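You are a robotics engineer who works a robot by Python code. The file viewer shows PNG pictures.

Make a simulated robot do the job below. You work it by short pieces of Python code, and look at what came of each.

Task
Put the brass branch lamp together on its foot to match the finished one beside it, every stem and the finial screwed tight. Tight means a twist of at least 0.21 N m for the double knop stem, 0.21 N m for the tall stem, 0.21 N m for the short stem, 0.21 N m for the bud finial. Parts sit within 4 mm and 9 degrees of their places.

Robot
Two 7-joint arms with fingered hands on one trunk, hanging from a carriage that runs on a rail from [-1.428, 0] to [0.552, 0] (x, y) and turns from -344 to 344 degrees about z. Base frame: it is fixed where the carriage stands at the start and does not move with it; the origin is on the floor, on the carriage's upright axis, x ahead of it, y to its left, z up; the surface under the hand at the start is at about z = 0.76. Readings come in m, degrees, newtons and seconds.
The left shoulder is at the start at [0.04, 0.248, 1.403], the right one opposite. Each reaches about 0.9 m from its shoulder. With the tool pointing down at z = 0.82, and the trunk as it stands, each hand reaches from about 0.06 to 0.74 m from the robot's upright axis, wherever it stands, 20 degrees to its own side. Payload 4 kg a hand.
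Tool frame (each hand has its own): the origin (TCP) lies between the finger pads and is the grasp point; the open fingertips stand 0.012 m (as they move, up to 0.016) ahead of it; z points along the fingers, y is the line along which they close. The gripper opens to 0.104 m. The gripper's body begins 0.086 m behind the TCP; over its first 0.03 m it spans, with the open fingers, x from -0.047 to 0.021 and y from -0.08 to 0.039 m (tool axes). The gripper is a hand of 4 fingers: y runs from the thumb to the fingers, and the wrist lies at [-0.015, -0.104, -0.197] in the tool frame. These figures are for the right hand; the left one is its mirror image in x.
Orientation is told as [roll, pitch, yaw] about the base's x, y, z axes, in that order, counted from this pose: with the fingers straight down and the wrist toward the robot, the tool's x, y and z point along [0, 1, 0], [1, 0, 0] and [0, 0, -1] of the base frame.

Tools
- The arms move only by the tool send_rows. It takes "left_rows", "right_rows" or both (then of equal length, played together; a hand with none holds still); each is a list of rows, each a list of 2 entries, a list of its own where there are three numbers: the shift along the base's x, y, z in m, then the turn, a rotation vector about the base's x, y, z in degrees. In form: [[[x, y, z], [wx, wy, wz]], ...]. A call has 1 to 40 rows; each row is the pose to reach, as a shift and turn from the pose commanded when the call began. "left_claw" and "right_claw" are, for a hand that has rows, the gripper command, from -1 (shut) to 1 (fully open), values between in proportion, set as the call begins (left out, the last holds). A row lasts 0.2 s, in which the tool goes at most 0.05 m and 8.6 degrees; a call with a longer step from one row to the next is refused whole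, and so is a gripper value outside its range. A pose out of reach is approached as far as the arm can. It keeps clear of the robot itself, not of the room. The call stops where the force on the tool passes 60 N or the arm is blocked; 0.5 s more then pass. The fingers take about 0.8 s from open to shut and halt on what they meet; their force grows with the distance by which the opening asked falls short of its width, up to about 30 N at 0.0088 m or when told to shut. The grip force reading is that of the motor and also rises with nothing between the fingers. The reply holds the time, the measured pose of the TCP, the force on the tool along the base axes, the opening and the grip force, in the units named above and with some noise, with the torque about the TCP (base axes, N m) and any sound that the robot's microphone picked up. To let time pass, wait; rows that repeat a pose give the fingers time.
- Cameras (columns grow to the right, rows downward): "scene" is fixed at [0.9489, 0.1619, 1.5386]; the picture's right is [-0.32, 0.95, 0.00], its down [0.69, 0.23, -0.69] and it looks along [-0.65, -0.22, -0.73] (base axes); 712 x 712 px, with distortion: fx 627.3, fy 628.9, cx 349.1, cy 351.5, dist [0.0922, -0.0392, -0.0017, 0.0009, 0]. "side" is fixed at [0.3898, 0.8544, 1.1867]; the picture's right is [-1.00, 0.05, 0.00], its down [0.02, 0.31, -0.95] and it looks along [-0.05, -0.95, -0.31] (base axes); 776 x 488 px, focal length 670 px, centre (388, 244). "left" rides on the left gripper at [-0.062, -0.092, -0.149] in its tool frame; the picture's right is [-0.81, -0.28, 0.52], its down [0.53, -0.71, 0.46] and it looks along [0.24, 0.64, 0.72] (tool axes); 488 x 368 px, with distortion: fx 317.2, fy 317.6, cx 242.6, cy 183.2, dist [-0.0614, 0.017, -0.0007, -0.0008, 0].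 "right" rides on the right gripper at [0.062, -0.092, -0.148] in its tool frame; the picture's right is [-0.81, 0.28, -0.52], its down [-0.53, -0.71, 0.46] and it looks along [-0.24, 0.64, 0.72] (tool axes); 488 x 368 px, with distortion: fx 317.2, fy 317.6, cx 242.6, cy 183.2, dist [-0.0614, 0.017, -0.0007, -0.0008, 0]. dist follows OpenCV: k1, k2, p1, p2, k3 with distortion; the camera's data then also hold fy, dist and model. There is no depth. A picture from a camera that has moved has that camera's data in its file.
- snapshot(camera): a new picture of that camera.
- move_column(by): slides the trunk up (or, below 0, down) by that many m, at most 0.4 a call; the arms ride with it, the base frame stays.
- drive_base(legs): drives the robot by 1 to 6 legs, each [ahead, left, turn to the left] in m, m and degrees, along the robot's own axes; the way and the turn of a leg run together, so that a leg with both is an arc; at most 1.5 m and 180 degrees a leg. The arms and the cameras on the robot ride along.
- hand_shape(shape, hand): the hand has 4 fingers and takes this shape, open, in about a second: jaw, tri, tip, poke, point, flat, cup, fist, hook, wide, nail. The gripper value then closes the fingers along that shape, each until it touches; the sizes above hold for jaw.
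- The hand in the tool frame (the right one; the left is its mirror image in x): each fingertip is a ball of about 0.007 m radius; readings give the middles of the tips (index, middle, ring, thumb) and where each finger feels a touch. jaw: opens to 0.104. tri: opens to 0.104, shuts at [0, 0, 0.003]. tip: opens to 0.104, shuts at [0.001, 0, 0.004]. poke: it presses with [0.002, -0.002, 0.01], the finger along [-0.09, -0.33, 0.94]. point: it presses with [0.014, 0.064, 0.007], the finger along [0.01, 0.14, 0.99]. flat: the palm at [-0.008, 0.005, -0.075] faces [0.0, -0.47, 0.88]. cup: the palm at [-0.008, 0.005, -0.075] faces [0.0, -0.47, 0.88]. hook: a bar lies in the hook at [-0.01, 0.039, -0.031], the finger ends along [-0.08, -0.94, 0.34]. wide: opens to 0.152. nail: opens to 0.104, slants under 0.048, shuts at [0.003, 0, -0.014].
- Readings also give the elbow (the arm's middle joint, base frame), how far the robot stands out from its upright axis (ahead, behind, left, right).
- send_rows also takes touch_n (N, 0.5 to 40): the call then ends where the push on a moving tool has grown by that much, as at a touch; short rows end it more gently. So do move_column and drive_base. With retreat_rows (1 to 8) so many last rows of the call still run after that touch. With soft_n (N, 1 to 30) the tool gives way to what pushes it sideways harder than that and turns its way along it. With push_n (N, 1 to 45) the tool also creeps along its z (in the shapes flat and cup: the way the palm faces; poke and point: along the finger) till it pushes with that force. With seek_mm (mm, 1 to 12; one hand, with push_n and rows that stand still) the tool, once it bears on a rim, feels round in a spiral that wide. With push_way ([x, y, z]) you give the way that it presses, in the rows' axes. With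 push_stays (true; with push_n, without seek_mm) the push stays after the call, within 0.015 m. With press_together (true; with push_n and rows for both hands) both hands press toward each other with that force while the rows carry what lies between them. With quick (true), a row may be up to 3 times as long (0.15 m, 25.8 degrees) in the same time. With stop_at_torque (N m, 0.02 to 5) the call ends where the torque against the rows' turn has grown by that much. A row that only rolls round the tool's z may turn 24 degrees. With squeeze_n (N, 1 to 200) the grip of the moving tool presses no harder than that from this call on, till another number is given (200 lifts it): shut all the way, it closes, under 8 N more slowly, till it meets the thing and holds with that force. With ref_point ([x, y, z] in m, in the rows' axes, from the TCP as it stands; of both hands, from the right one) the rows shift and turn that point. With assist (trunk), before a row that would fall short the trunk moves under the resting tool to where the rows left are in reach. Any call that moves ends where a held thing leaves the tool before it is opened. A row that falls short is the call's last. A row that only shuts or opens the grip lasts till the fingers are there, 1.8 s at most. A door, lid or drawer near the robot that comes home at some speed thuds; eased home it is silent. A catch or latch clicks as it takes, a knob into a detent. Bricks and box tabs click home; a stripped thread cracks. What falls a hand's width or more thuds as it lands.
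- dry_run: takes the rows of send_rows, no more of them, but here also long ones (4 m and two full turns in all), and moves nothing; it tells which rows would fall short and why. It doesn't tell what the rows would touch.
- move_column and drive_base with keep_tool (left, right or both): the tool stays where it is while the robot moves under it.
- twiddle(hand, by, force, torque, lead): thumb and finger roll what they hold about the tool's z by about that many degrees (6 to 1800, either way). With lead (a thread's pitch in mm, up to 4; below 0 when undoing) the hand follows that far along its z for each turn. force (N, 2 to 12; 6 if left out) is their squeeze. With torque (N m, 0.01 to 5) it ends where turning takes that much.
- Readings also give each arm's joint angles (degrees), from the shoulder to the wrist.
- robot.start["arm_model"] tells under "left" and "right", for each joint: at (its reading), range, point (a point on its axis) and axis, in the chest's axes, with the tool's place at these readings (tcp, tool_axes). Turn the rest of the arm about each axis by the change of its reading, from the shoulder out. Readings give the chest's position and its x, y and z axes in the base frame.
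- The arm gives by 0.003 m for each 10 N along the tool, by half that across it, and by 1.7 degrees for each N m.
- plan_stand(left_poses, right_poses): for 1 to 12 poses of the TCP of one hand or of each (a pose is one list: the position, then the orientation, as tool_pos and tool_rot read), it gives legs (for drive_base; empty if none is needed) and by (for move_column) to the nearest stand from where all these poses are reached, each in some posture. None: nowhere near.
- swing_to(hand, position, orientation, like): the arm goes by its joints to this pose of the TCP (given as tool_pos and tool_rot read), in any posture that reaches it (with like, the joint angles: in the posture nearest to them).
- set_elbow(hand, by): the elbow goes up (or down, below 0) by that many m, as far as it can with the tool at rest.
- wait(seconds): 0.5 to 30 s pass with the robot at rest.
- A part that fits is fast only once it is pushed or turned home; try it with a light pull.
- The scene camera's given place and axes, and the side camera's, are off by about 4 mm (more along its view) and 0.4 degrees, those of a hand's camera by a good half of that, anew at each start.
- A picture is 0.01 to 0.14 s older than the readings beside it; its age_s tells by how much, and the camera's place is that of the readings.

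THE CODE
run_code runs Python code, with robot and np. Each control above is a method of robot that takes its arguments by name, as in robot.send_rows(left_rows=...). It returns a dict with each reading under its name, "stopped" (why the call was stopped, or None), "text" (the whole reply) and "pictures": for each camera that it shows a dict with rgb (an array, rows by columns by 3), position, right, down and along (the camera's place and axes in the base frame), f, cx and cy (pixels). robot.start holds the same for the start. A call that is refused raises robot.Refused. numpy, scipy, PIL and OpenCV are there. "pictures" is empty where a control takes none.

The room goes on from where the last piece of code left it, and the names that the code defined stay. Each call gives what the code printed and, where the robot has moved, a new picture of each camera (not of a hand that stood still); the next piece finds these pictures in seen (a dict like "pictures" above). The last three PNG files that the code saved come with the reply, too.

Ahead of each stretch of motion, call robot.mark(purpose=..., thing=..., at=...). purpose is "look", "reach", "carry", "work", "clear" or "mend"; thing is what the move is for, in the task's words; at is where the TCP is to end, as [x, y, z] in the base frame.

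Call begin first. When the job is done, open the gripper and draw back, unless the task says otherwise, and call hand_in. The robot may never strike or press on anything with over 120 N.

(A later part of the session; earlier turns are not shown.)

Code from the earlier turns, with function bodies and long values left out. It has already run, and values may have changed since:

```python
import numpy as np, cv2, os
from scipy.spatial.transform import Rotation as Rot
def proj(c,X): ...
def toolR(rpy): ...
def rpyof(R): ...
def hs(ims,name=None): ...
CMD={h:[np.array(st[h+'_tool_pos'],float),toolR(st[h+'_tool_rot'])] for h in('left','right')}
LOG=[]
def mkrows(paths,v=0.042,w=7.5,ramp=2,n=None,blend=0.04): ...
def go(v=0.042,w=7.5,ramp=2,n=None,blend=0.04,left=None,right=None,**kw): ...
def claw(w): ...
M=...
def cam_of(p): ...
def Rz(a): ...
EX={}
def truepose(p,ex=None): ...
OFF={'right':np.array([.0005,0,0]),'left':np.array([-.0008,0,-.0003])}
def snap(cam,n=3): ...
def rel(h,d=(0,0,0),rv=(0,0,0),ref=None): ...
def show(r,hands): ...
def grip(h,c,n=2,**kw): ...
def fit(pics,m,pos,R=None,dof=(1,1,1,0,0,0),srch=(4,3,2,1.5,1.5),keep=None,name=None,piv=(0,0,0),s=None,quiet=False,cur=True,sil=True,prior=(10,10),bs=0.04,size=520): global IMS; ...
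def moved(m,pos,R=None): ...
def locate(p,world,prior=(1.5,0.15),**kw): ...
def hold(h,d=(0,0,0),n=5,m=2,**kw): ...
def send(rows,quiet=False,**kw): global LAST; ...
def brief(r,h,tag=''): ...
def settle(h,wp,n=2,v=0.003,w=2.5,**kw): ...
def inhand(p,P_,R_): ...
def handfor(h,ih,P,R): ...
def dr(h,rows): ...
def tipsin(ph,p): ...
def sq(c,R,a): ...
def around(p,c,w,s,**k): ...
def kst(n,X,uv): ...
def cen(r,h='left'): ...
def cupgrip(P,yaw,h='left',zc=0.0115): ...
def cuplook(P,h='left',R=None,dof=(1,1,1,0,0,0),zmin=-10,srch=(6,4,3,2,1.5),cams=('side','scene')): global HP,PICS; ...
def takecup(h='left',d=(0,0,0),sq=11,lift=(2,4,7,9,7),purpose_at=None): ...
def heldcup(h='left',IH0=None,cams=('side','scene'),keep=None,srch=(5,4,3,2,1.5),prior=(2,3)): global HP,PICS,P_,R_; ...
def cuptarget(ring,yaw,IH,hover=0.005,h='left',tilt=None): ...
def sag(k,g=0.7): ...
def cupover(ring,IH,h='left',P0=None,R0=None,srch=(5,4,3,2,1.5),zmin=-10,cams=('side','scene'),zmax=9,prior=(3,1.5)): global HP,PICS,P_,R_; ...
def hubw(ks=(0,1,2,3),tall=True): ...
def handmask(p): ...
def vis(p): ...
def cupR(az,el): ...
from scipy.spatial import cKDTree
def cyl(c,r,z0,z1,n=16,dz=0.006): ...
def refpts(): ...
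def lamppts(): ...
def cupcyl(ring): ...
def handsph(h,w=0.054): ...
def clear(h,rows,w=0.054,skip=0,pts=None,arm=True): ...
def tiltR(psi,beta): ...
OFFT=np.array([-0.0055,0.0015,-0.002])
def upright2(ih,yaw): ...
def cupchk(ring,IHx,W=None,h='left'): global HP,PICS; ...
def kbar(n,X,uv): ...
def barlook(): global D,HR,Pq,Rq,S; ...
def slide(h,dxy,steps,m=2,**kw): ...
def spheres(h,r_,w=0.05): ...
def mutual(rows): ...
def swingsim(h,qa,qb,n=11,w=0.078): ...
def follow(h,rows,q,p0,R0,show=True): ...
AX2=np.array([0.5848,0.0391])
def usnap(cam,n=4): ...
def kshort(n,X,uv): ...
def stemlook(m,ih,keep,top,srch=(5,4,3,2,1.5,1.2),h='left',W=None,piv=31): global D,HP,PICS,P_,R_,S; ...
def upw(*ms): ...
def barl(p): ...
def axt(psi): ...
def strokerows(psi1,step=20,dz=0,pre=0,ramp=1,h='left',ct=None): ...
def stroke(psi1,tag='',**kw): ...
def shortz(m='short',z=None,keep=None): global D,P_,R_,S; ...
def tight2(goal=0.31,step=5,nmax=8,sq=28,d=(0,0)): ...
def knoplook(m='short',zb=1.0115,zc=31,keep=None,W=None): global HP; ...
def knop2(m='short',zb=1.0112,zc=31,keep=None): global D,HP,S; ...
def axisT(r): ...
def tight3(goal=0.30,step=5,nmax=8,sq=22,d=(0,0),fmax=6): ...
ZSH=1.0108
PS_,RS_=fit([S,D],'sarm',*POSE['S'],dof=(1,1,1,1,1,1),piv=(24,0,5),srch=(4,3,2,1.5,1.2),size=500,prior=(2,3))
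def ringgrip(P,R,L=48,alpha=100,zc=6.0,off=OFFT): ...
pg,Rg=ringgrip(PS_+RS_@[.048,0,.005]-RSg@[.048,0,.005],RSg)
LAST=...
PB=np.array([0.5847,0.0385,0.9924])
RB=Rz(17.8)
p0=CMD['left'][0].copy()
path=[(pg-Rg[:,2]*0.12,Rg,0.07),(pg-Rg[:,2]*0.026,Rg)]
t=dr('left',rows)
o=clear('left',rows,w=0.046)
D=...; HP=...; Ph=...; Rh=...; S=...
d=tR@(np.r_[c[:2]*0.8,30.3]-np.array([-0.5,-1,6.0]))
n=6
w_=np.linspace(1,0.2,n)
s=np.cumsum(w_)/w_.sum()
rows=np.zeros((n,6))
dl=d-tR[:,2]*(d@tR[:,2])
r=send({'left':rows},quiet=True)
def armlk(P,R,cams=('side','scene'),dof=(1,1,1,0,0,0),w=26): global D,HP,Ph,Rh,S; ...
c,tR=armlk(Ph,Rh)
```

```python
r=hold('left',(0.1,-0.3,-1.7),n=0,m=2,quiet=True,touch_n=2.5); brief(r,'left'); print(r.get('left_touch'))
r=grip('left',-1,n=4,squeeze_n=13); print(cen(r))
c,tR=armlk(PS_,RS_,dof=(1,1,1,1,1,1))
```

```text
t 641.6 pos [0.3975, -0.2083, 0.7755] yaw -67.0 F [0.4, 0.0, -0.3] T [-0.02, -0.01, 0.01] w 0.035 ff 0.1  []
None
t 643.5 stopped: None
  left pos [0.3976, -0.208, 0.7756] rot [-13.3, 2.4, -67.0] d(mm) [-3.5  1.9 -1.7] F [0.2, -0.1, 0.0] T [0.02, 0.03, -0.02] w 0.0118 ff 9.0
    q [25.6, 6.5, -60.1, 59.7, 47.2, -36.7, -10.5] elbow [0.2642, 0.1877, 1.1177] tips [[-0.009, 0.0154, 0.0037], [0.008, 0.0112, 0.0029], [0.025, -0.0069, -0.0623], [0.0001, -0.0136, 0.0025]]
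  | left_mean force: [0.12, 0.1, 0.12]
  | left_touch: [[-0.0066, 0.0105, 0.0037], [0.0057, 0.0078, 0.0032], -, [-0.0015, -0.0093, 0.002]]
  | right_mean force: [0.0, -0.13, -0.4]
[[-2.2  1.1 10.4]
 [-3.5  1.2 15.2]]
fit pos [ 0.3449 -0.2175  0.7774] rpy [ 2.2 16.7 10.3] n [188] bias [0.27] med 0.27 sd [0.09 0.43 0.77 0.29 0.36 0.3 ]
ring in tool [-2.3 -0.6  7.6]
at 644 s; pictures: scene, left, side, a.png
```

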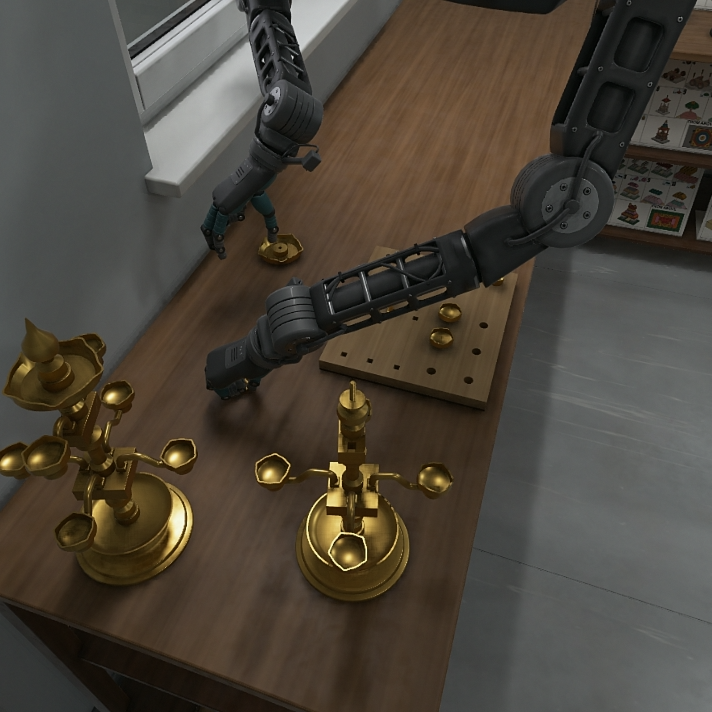

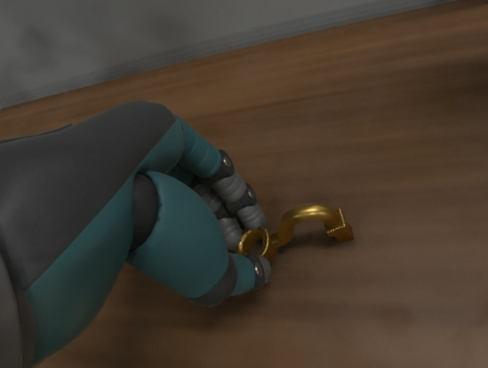

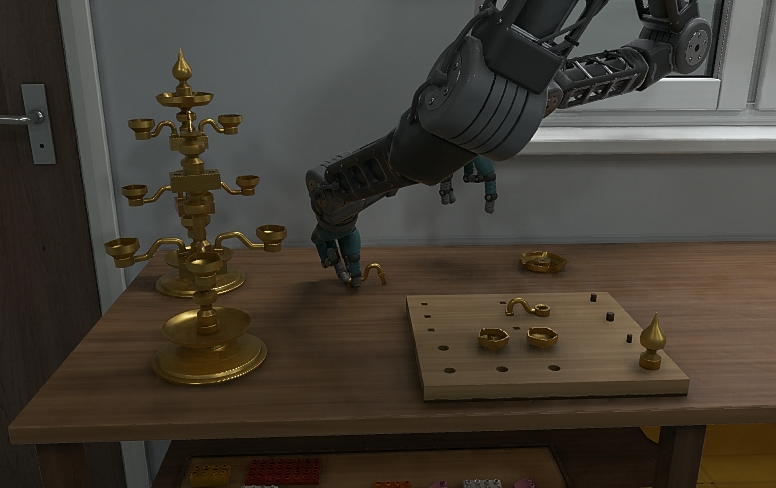

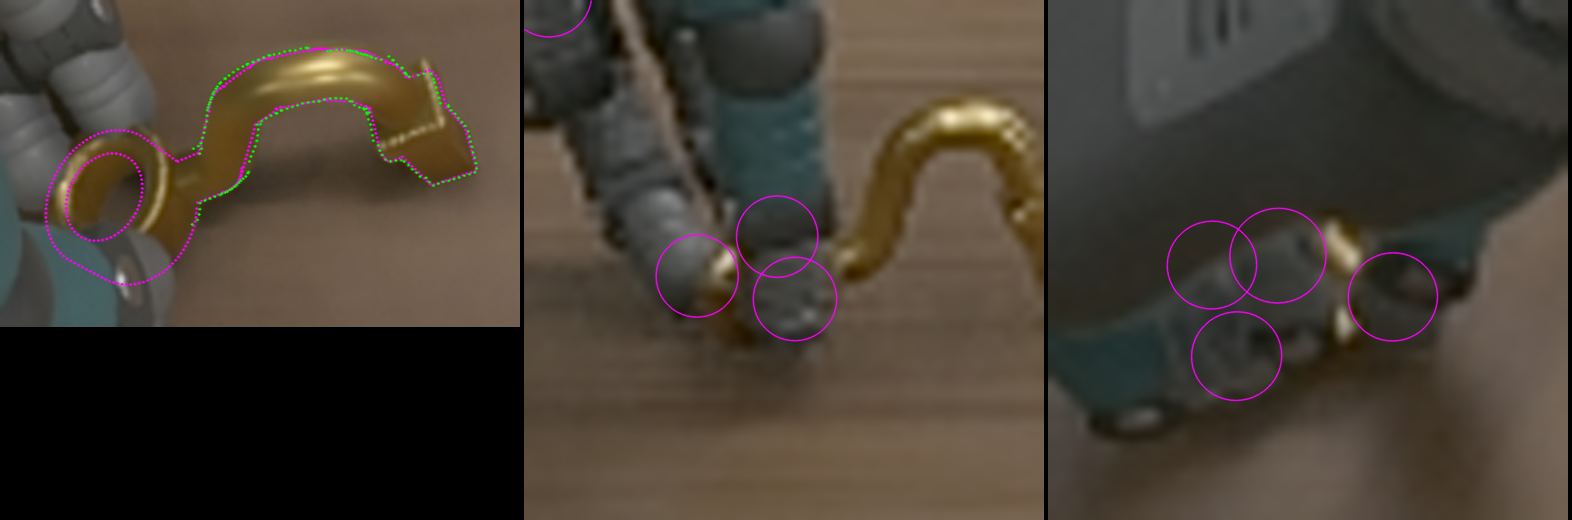

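```python
robot.mark(purpose='carry',thing='short arm into the far socket of the bar hub',at=[0.649,0.059,1.021])
rows=np.zeros((6,6)); rows[:,2]=np.cumsum([0,2,4,7,9,8])/1000
r=send({'left':rows}); print(cen(r))
HP=snap('left',3); D=snap('side',6); S=snap('scene',3)
P_,R_=fit([HP,D],'sarm',Ph+[0.001,0,0.029],Rh,dof=(1,1,1,1,1,1),piv=(48,0,5),srch=(9,7,5,4,3,2,1.5),prior=(2,4),size=560,keep=lambda n,X,uv:((X[:,0]<37)|((X[:,2]>9)&(X[:,1]>-3)&(n=='left'))),name='a.png')
IHA=inhand(HP,P_,R_); print('ring in tool',((IHA[0]+IHA[1]@[.048,0,.005])*1000).round(1),Rot.from_matrix(toolR((0,0,0))@IHA[1]).as_euler('xyz',degrees=True).round(1))
```

```text
t 645.4 stopped: None
  left pos [0.3975, -0.2058, 0.8063] rot [-13.3, 2.4, -67.0] d(mm) [-3.6  4.1 -1. ] F [-0.4, 0.9, -0.7] T [0.03, -0.01, -0.01] w 0.0118 ff 13.8
    q [25.1, 9.5, -59.4, 67.8, 44.1, -41.2, -5.6] elbow [0.265, 0.2032, 1.1132] tips [[-0.0081, 0.0148, 0.0042], [0.0093, 0.0108, 0.0044], [0.0244, -0.0039, -0.0652], [0.0001, -0.0136, 0.0025]]
  | left_touch: [[-0.0075, 0.01, 0.0039], [0.0057, 0.0066, 0.0041], -, [-0.0014, -0.0092, 0.003]]
[[-2.8  0.9 10.2]
 [-2.1  1.2 14.9]]
fit pos [ 0.3453 -0.2183  0.8031] rpy [ 2.8 15.   9.1] n [210, 80] bias [ 0.31 -0.3 ] med 0.32 sd [0.07 0.22 0.29 0.28 0.3  0.26]
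ring in tool [-1.6  1.5 10.4] [ 3.7  1.5 75.9]
at 645 s; pictures: scene, left, side, a.png
```

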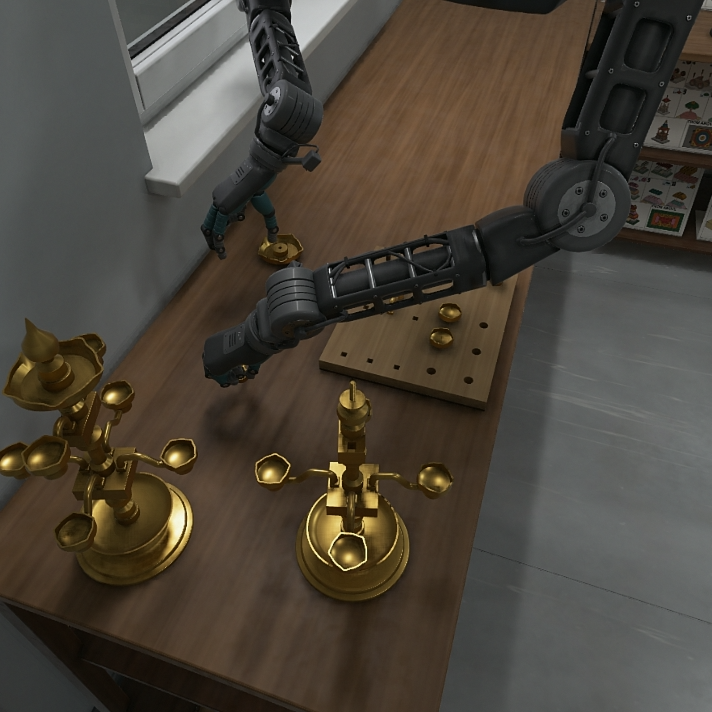

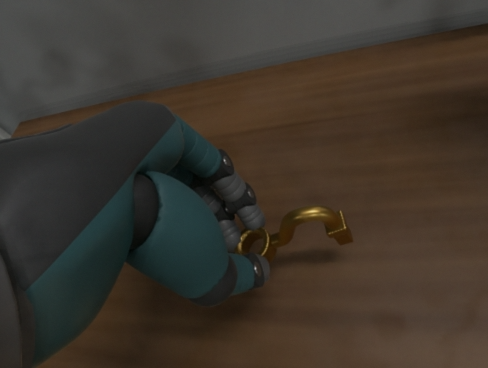

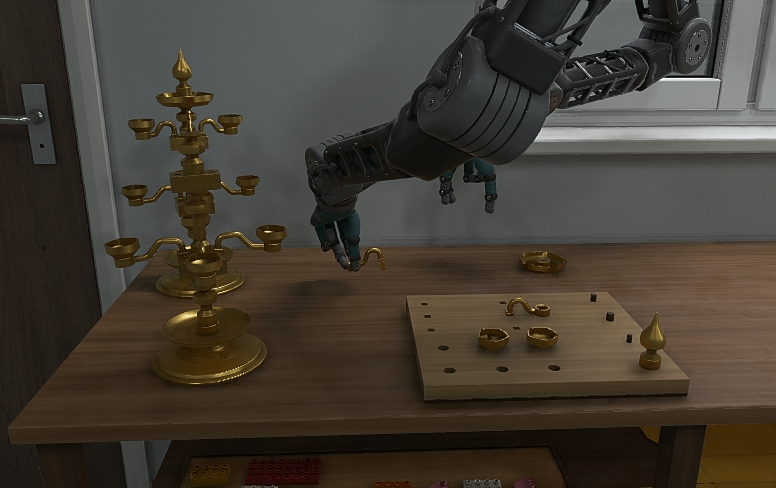

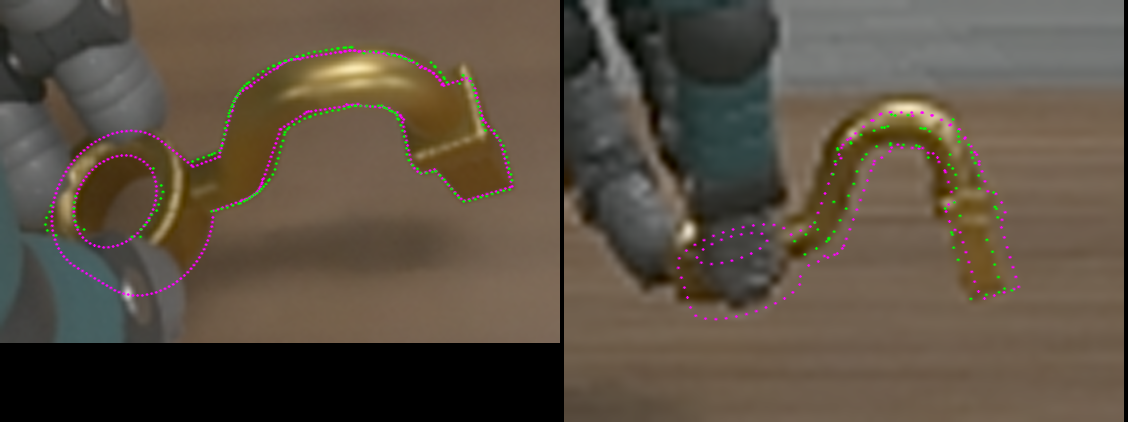

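```python
P1,R1=fit([HP],'sarm',P_,R_,dof=(1,1,1,1,1,1),piv=(48,0,5),srch=(4,3,2,1.5),prior=(2,4),size=560,keep=lambda n,X,uv:((X[:,0]<37)|((X[:,2]>9)&(X[:,1]>-3))))
ih=inhand(HP,P1,R1); rc=ih[0]+ih[1]@[.048,0,.005]; camt=np.array([-.062,-.092,-.149]); k_=(0.0083-camt[2])/(rc[2]-camt[2]); rc2=camt+(rc-camt)*k_
IHA=(ih[0]+rc2-rc,ih[1]); print((rc*1000).round(1),(rc2*1000).round(1),Rot.from_matrix(toolR((0,0,0))@IHA[1]).as_euler('xyz',degrees=True).round(1))
def sock(k): 
    Rs=RB@Rz(180*k); return PB+Rs@[.02,0,.018],Rs
def heldclear(h,rows,ih,m='sarm'):
    T1=cKDTree(lamppts()); X=np.vstack(M[m]['prims'])[::3]@ih[1].T+ih[0]; out=[]
    for r_ in rows:
        p=CMD[h][0]+OFF[h]+r_[:3]; R=Rot.from_rotvec(np.radians(r_[3:])).as_matrix()@CMD[h][1]; out.append(T1.query(X@R.T+p)[0].min()*1000)
    print('held',np.round(out).astype(int)); return np.array(out)
OFF['left']=np.array([-0.0058,0.001,-0.0055])
s0,Rs0=sock(0)
pt,Rt=handfor('left',IHA,s0+Rs0@[0.005,0,0.015+0.006],Rs0); print(pt,rpyof(Rt))
p0=CMD['left'][0].copy()
path=[(np.array([0.44,-0.18,0.92]),(-8,1,-65),0.06),(np.array([0.57,-0.085,1.05]),Rt,0.06),(np.array([0.675,-0.02,1.068]),Rt,0.05),(pt+Rs0@[0.014,0,0.004],Rt,0.02),(pt,Rt)]
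rows=mkrows({'left':path},0.036,6,3)['left']; print((p0+rows[:,:3]).round(3))
t=dr('left',rows); o=clear('left',rows,w=0.014); hc=heldclear('left',rows,IHA)
```

```text
fit pos [ 0.3453 -0.2184  0.8029] rpy [ 2.9 15.3  8.9] n [212] bias [0.28] med 0.28 sd [0.08 0.28 0.48 0.29 0.33 0.25]
[-1.6  1.8 10.9] [-2.6  0.3  8.3] [ 3.9  1.8 75.8]
[0.6616 0.0619 1.0502] [  0.8256  -4.218  -57.9276]
[[ 0.404 -0.208  0.815]
 [ 0.41  -0.203  0.832]
 [ 0.418 -0.197  0.856]
 [ 0.43  -0.187  0.889]
 [ 0.446 -0.176  0.918]
 [ 0.466 -0.161  0.945]
 [ 0.488 -0.145  0.968]
 [ 0.51  -0.129  0.99 ]
 [ 0.532 -0.112  1.012]
 [ 0.556 -0.095  1.033]
 [ 0.583 -0.077  1.048]
 [ 0.612 -0.059  1.057]
 [ 0.642 -0.04   1.062]
 [ 0.666 -0.014  1.064]
 [ 0.675  0.02   1.062]
 [ 0.675  0.047  1.057]
 [ 0.67   0.063  1.053]
 [ 0.662  0.062  1.05 ]]
18 every row is in reach
lamp [ 86  93 102 110 121 117 104  91  80  73  65  48  41  44  47  51  50  41] 
  by [41 40 36 35 35 35 35 35 35 35 24 24 24 24 23 23 19 19] 
 ref 80.0 wall 192.0 q [ 33.  45. -35.  90.  65. -57. -19.]
held [232 225 213 191 170 151 133 115 101  96  88  75  68  54  32  13   9   7]
at 645 s; pictures: scene, side
```

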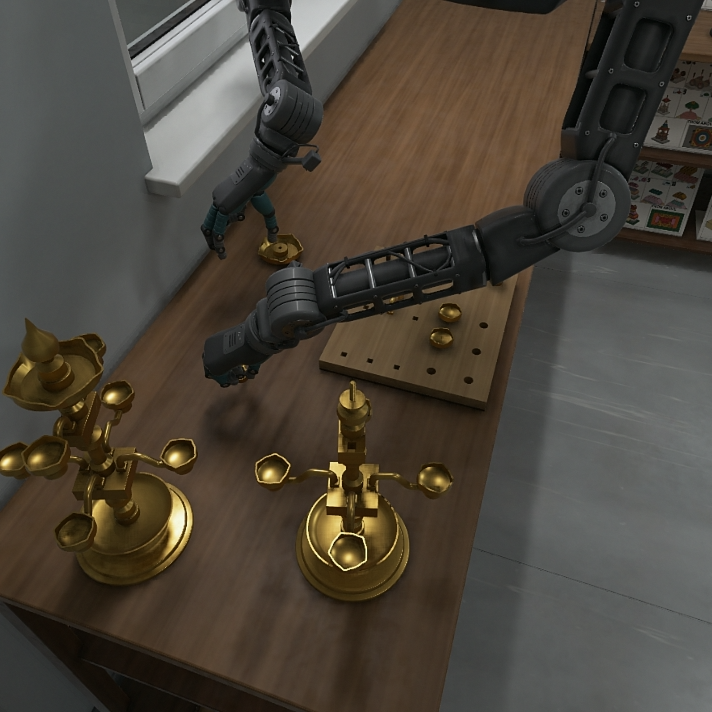

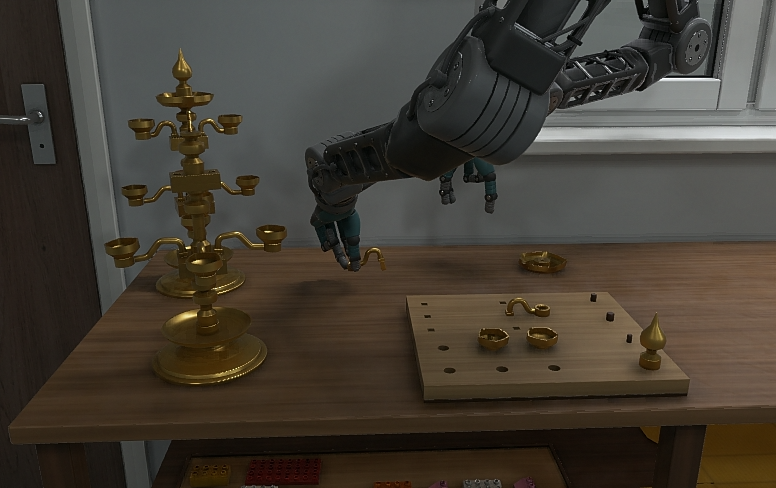

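```python
r=send({'left':rows}); print(cen(r))
def sarmlook(k,ih,srch=(6,5,4,3,2,1.5,1.2),zmin=-20,scene=True,W=None,P0=None,R0=None):
    global HP,D,S,P_,R_
    ex=EX.get(id(HP),np.zeros(6)).copy() if np.linalg.norm(HP['cmd'][0]-CMD['left'][0])<0.03 else np.zeros(6)
    HP=snap('left',3); EX[id(HP)]=ex; D=usnap('side',6); S=usnap('scene',4)
    locate(HP,upw(moved('short',np.r_[AX2+[0.0004,0],1.011])) if W is None else W,prior=(3,0.3),srch=(8,6,5,4,3,2,1.5),size=450,keep=vis(HP)); A=IMS[:1]
    tp,tR=truepose(HP); s,Rs=sock(k)
    if P0 is None: P0=tp+tR@ih[0]; R0=tR@ih[1]
    print('by IH: tip',(Rs.T@(P0+R0@[0,0,-.015]-s)*1000).round(1),Rot.from_matrix(Rs.T@R0).as_euler('xyz',degrees=True).round(1))
    kp=lambda n,X,uv:(X[:,2]>zmin)&((X[:,0]<34) if n!='left' else ((X[:,0]<37)|((X[:,2]>9)&(X[:,1]>-3))))
    P_,R_=fit([HP,D],'sarm',P0,R0,dof=(1,1,1,1,1,1),piv=(24,0,5),srch=srch,prior=(2,3),size=480,keep=kp,quiet=True)
    print('peg tip in socket frame',(Rs.T@(P_+R_@[0,0,-.015]-s)*1000).round(2),'tilt/yaw',Rot.from_matrix(Rs.T@R_).as_euler('xyz',degrees=True).round(1))
    hs(A+IMS,'a.png')
    hs([around(p,s+[0,0,.006],w,520/(2*w),gain=1.6,lines=[proj(cam_of(p),sq(s,Rs,.0086)),proj(cam_of(p),sq(P_+R_@[0,0,-.015],R_,.0074))]) for p,w in((HP,40),(D,18),(S,26))],'b.png')
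sarmlook(0,IHA)
```

```text
t 649.3 stopped: None
  left pos [0.6571, 0.0642, 1.0502] rot [1.5, -4.4, -57.3] d(mm) [-4.5  2.3  0. ] F [-0.9, -0.4, -0.4] T [-0.01, -0.03, -0.01] w 0.0118 ff 12.8
    q [34.0, 46.4, -36.3, 91.4, 65.1, -56.0, -17.4] elbow [0.3259, 0.3908, 1.2165] tips [[-0.0081, 0.0148, 0.0042], [0.0093, 0.0108, 0.0044], [0.0244, -0.0039, -0.0652], [0.0001, -0.0136, 0.0025]]
  | left_touch: [[-0.0075, 0.0101, 0.0039], [0.0055, 0.007, 0.0044], -, [-0.0004, -0.0094, 0.0027]]
[[-2.9  0.7 10.4]
 [-2.1  1.2 14.9]]
hand true-cmd mm [-6.   1.5 -3.9] true-read [-1.5 -0.8 -3.9] rot [-0.    0.2   0.69]
by IH: tip [ 5.2 -0.6  7.1] [ 0.1 -0.5  1.4]
peg tip in socket frame [ 6.72 -1.25  5.03] tilt/yaw [-0.4 -2.9  1.5]
at 649 s; pictures: scene, left, side, a.png, b.png
```

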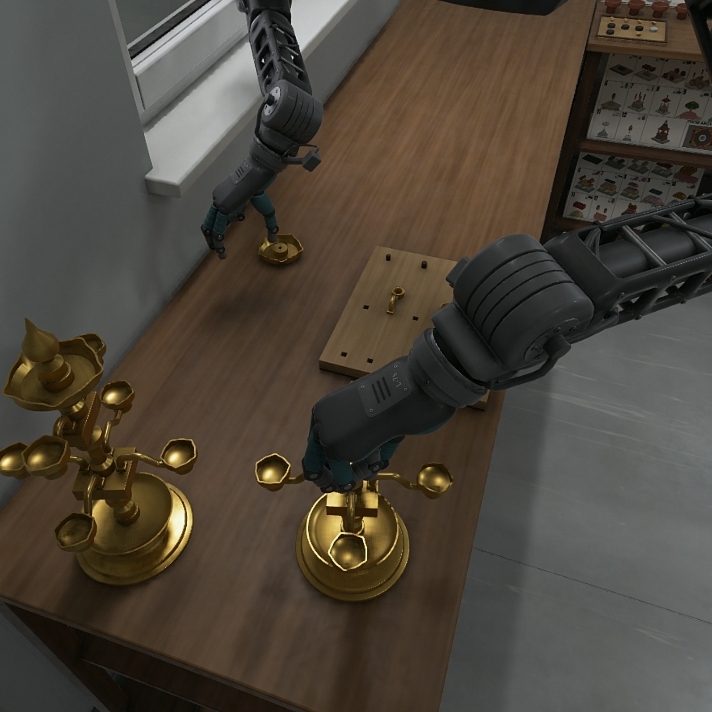

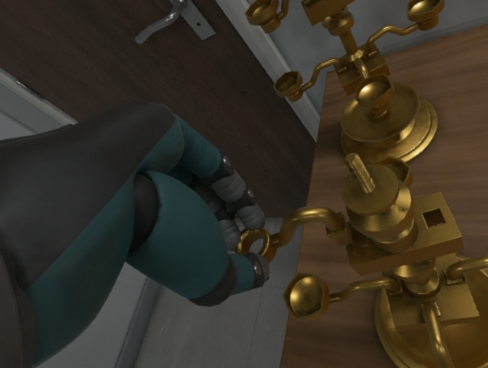

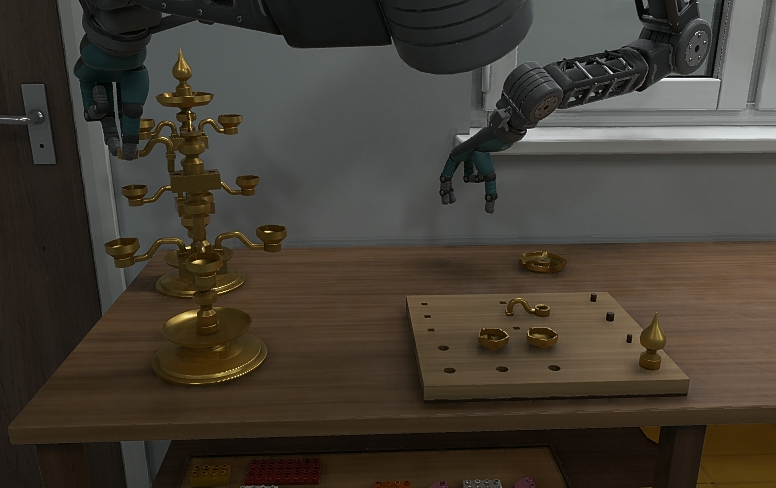

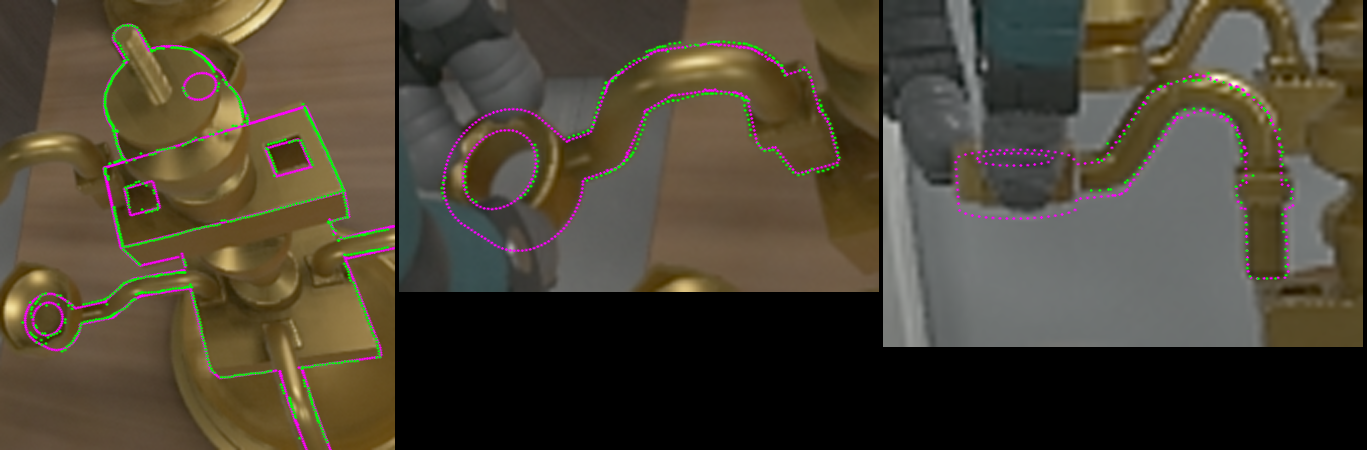

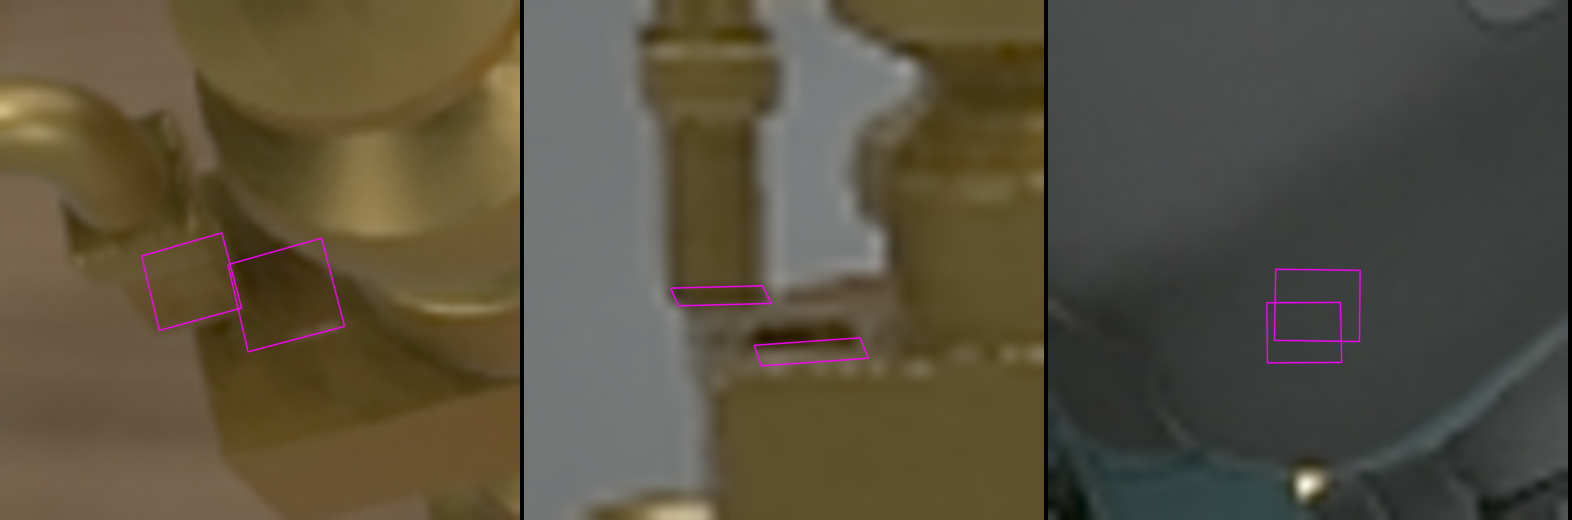

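```python
IHA=inhand(HP,P_,R_)
def armfix(k,dsock,rsock):
    s,Rs=sock(k); tip=P_+R_@[0,0,-.015]; piv=tip-(truepose(HP)[0]-CMD['left'][0])
    r=settle('left',rel('left',Rs@np.array(dsock,float),Rs@np.array(rsock,float),ref=piv),n=1,quiet=True); brief(r,'left'); return r
r=armfix(0,(-6.3,1.0,-1.2),(0.2,1.8,-1.0)); sarmlook(0,IHA)
```

```text
t 650.2 pos [0.6522, 0.063, 1.0489] yaw -58.3 F [-0.2, 1.1, -0.2] T [0.0, -0.01, -0.01] w 0.0118 ff 13.0  []
hand true-cmd mm [-5.   1.7 -4. ] true-read [-0.7 -1.1 -5.4] rot [0.14 0.23 0.65]
by IH: tip [ 1.4 -0.4  3.8] [-0.4 -1.1  0.3]
peg tip in socket frame [ 1.49 -1.01  5.37] tilt/yaw [-2.9 -1.6  1.8]
at 650 s; pictures: scene, left, side, a.png, b.png
```

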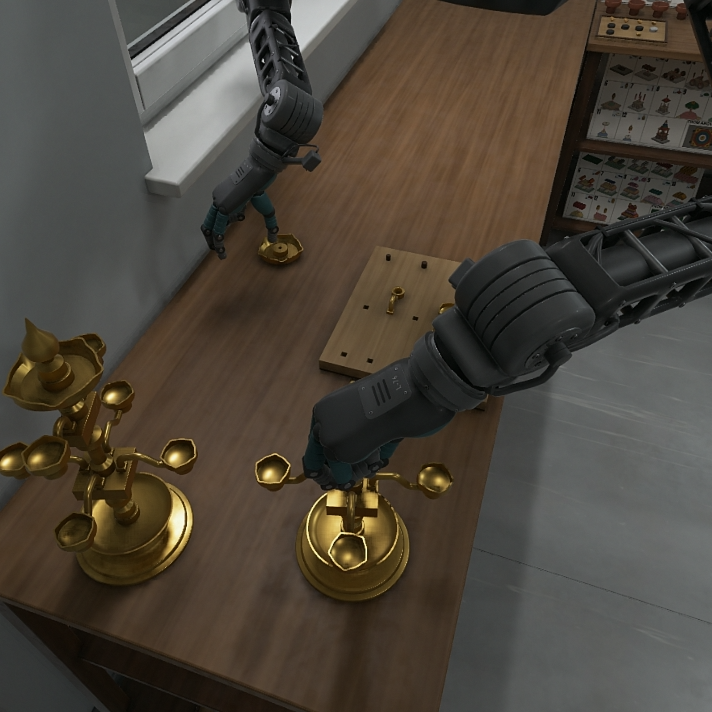

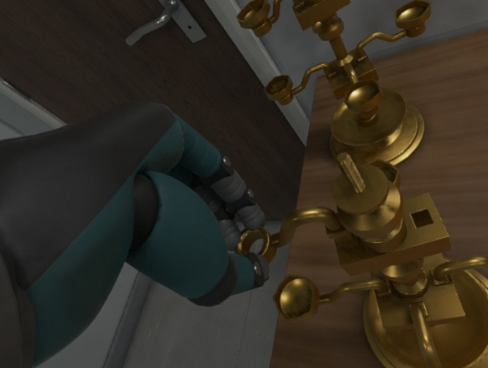

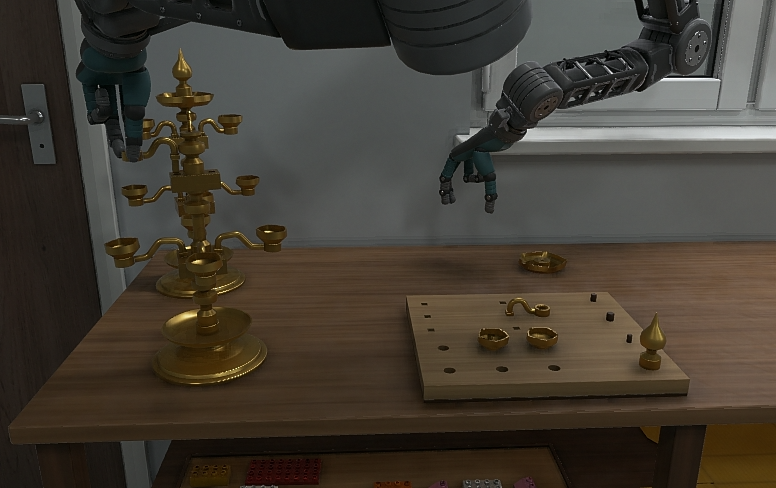

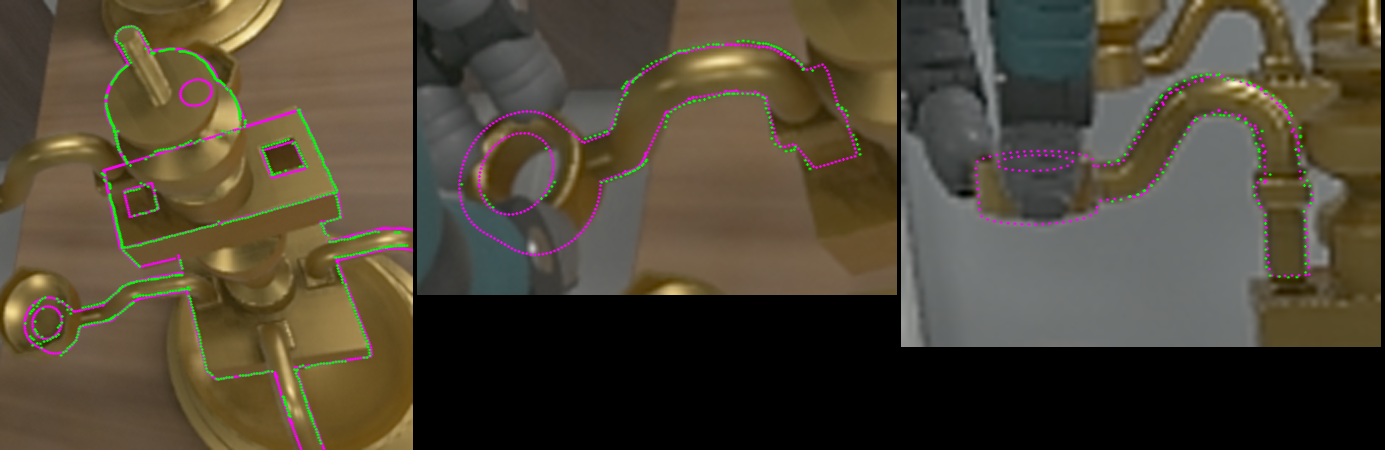

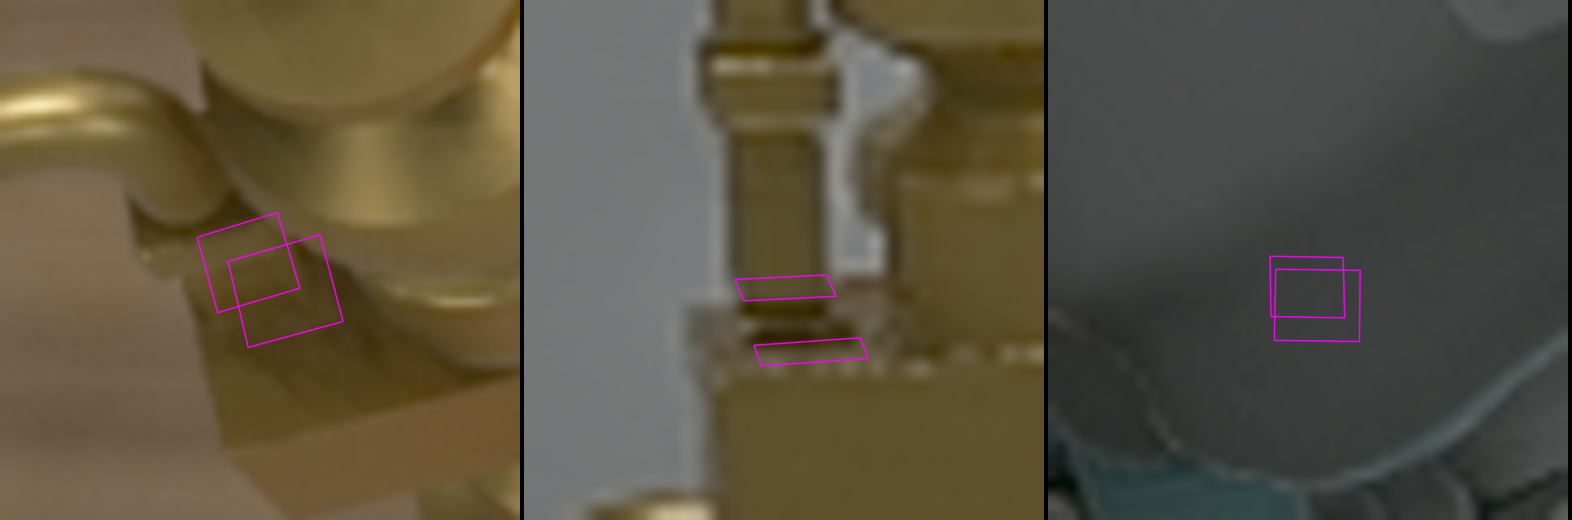

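```python
r=armfix(0,(-1.5,1.0,-0.5),(0,0,0)); sarmlook(0,IHA)
```

```text
t 651.1 pos [0.6501, 0.0631, 1.0464] yaw -58.3 F [0.8, 0.6, -0.9] T [0.03, -0.04, 0.04] w 0.0118 ff 12.9  []
hand true-cmd mm [-4.7  1.6 -4.8] true-read [ 0.1 -0.8 -4.2] rot [0.18 0.3  0.64]
by IH: tip [0.2 0.4 2.5] [-0.3 -1.2  0.3]
peg tip in socket frame [-1.01  1.01  4.26] tilt/yaw [-1.4 -0.3 -0.1]
at 651 s; pictures: scene, side, a.png, b.png
```

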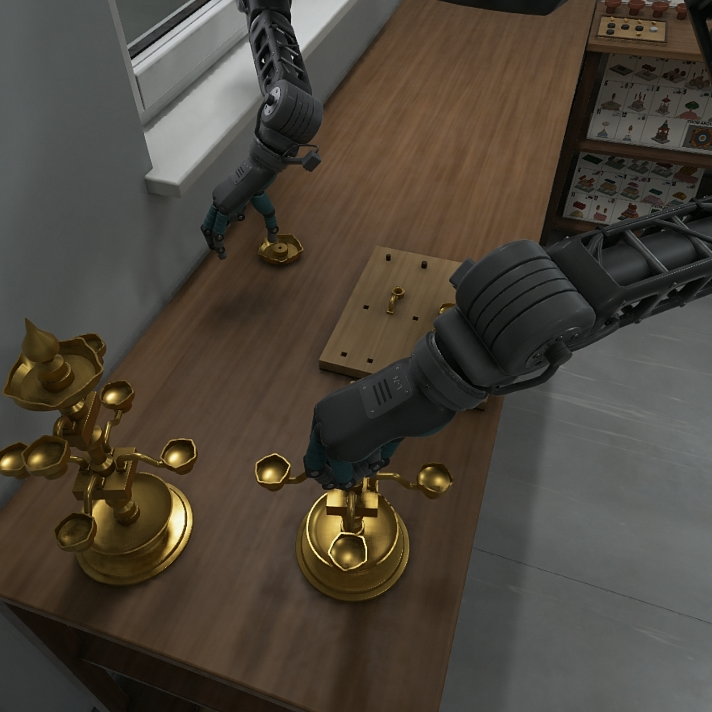

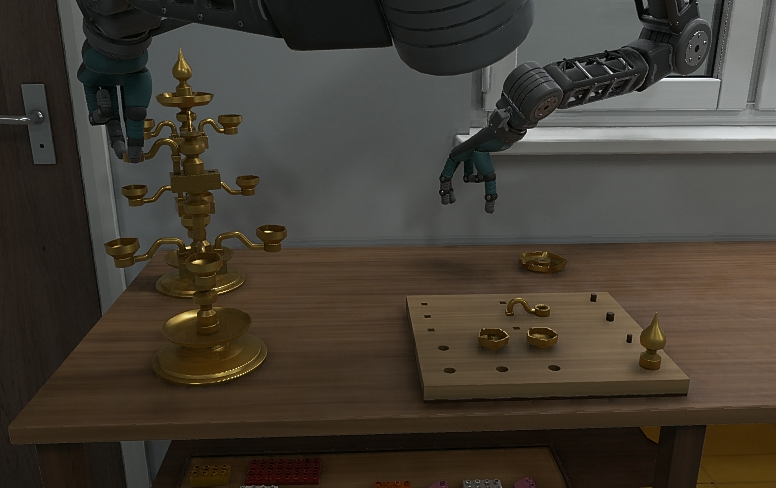

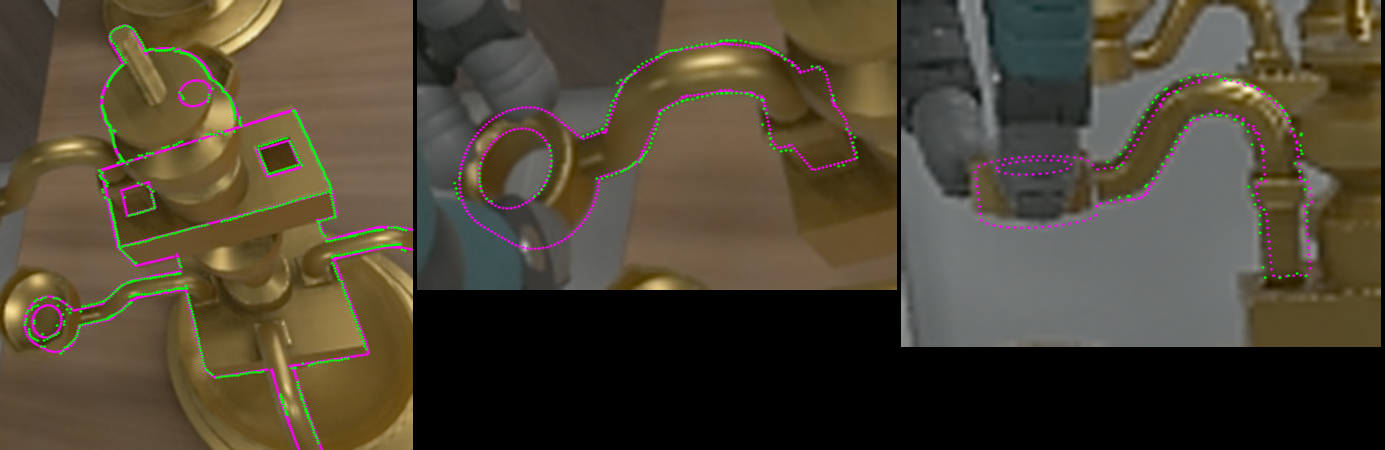

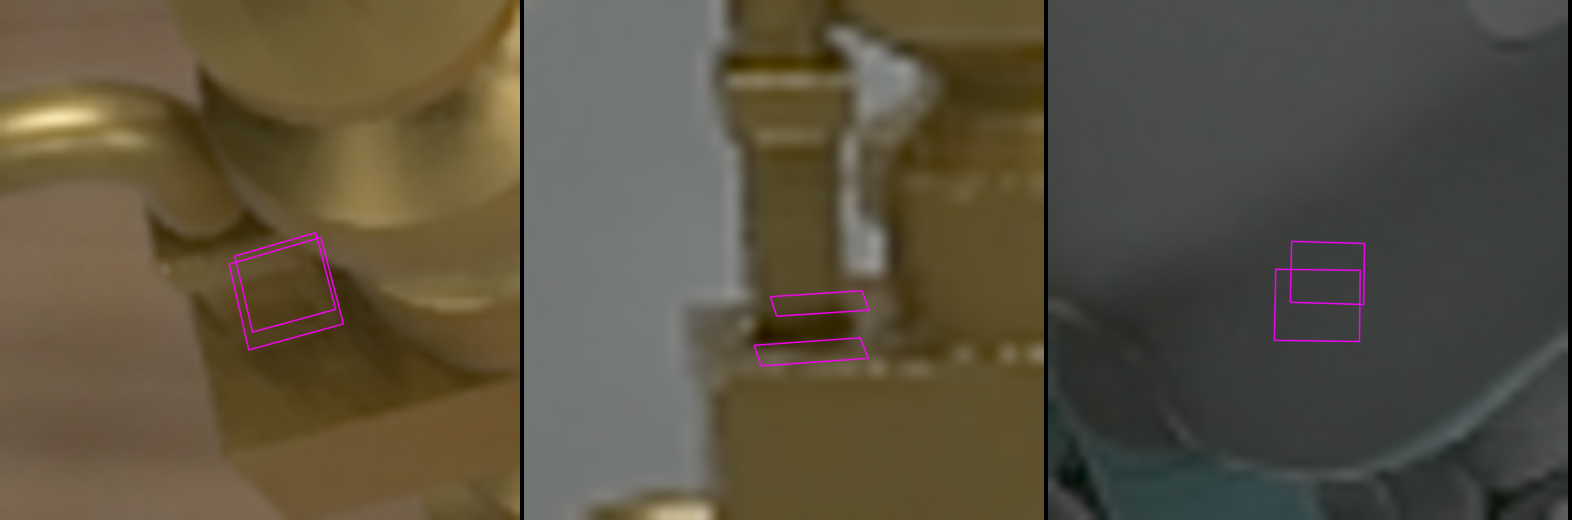

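```python
r=slide('left',(0,0),[0.9,0.9,0.9,1,1.3,1.7,2,2,2,1.8,1.4,1.0],m=0,touch_n=2.2); sarmlook(0,IHA,zmin=0.5)
```

```text
t 653.6 stopped: stopped in row 10 (left hand): the force on the tool changed by as much as was asked; the commanded pose now lies on the row's line, as far along as the tool got
  left pos [0.6498, 0.0627, 1.0377] rot [-0.2, -4.1, -58.3] d(mm) [-5.   1.9 -0. ] F [2.0, -0.4, -0.5] T [-0.03, -0.05, 0.06] w 0.0125 ff 13.0
    q [33.1, 46.0, -36.3, 90.2, 67.3, -55.8, -19.5] elbow [0.3216, 0.3911, 1.2134] tips [[-0.0087, 0.0139, 0.0034], [0.0093, 0.0108, 0.0044], [0.0244, -0.0039, -0.0652], [0.0001, -0.0136, 0.0025]]
  | left_touch: [[-0.008, 0.0105, 0.0042], [0.0051, 0.0082, 0.0058], -, [-0.001, -0.0086, 0.003]]
went down 9.2
hand true-cmd mm [-5.5  2.1 -3.8] true-read [-0.5  0.2 -3.8] rot [0.09 0.24 0.73]
by IH: tip [-0.4  1.1 -5.8] [-0.4 -1.2  0.4]
peg tip in socket frame [-0.57 -0.54 -4.9 ] tilt/yaw [-3.1 -0.5  1.8]
at 654 s; pictures: scene, left, side, a.png, b.png
```

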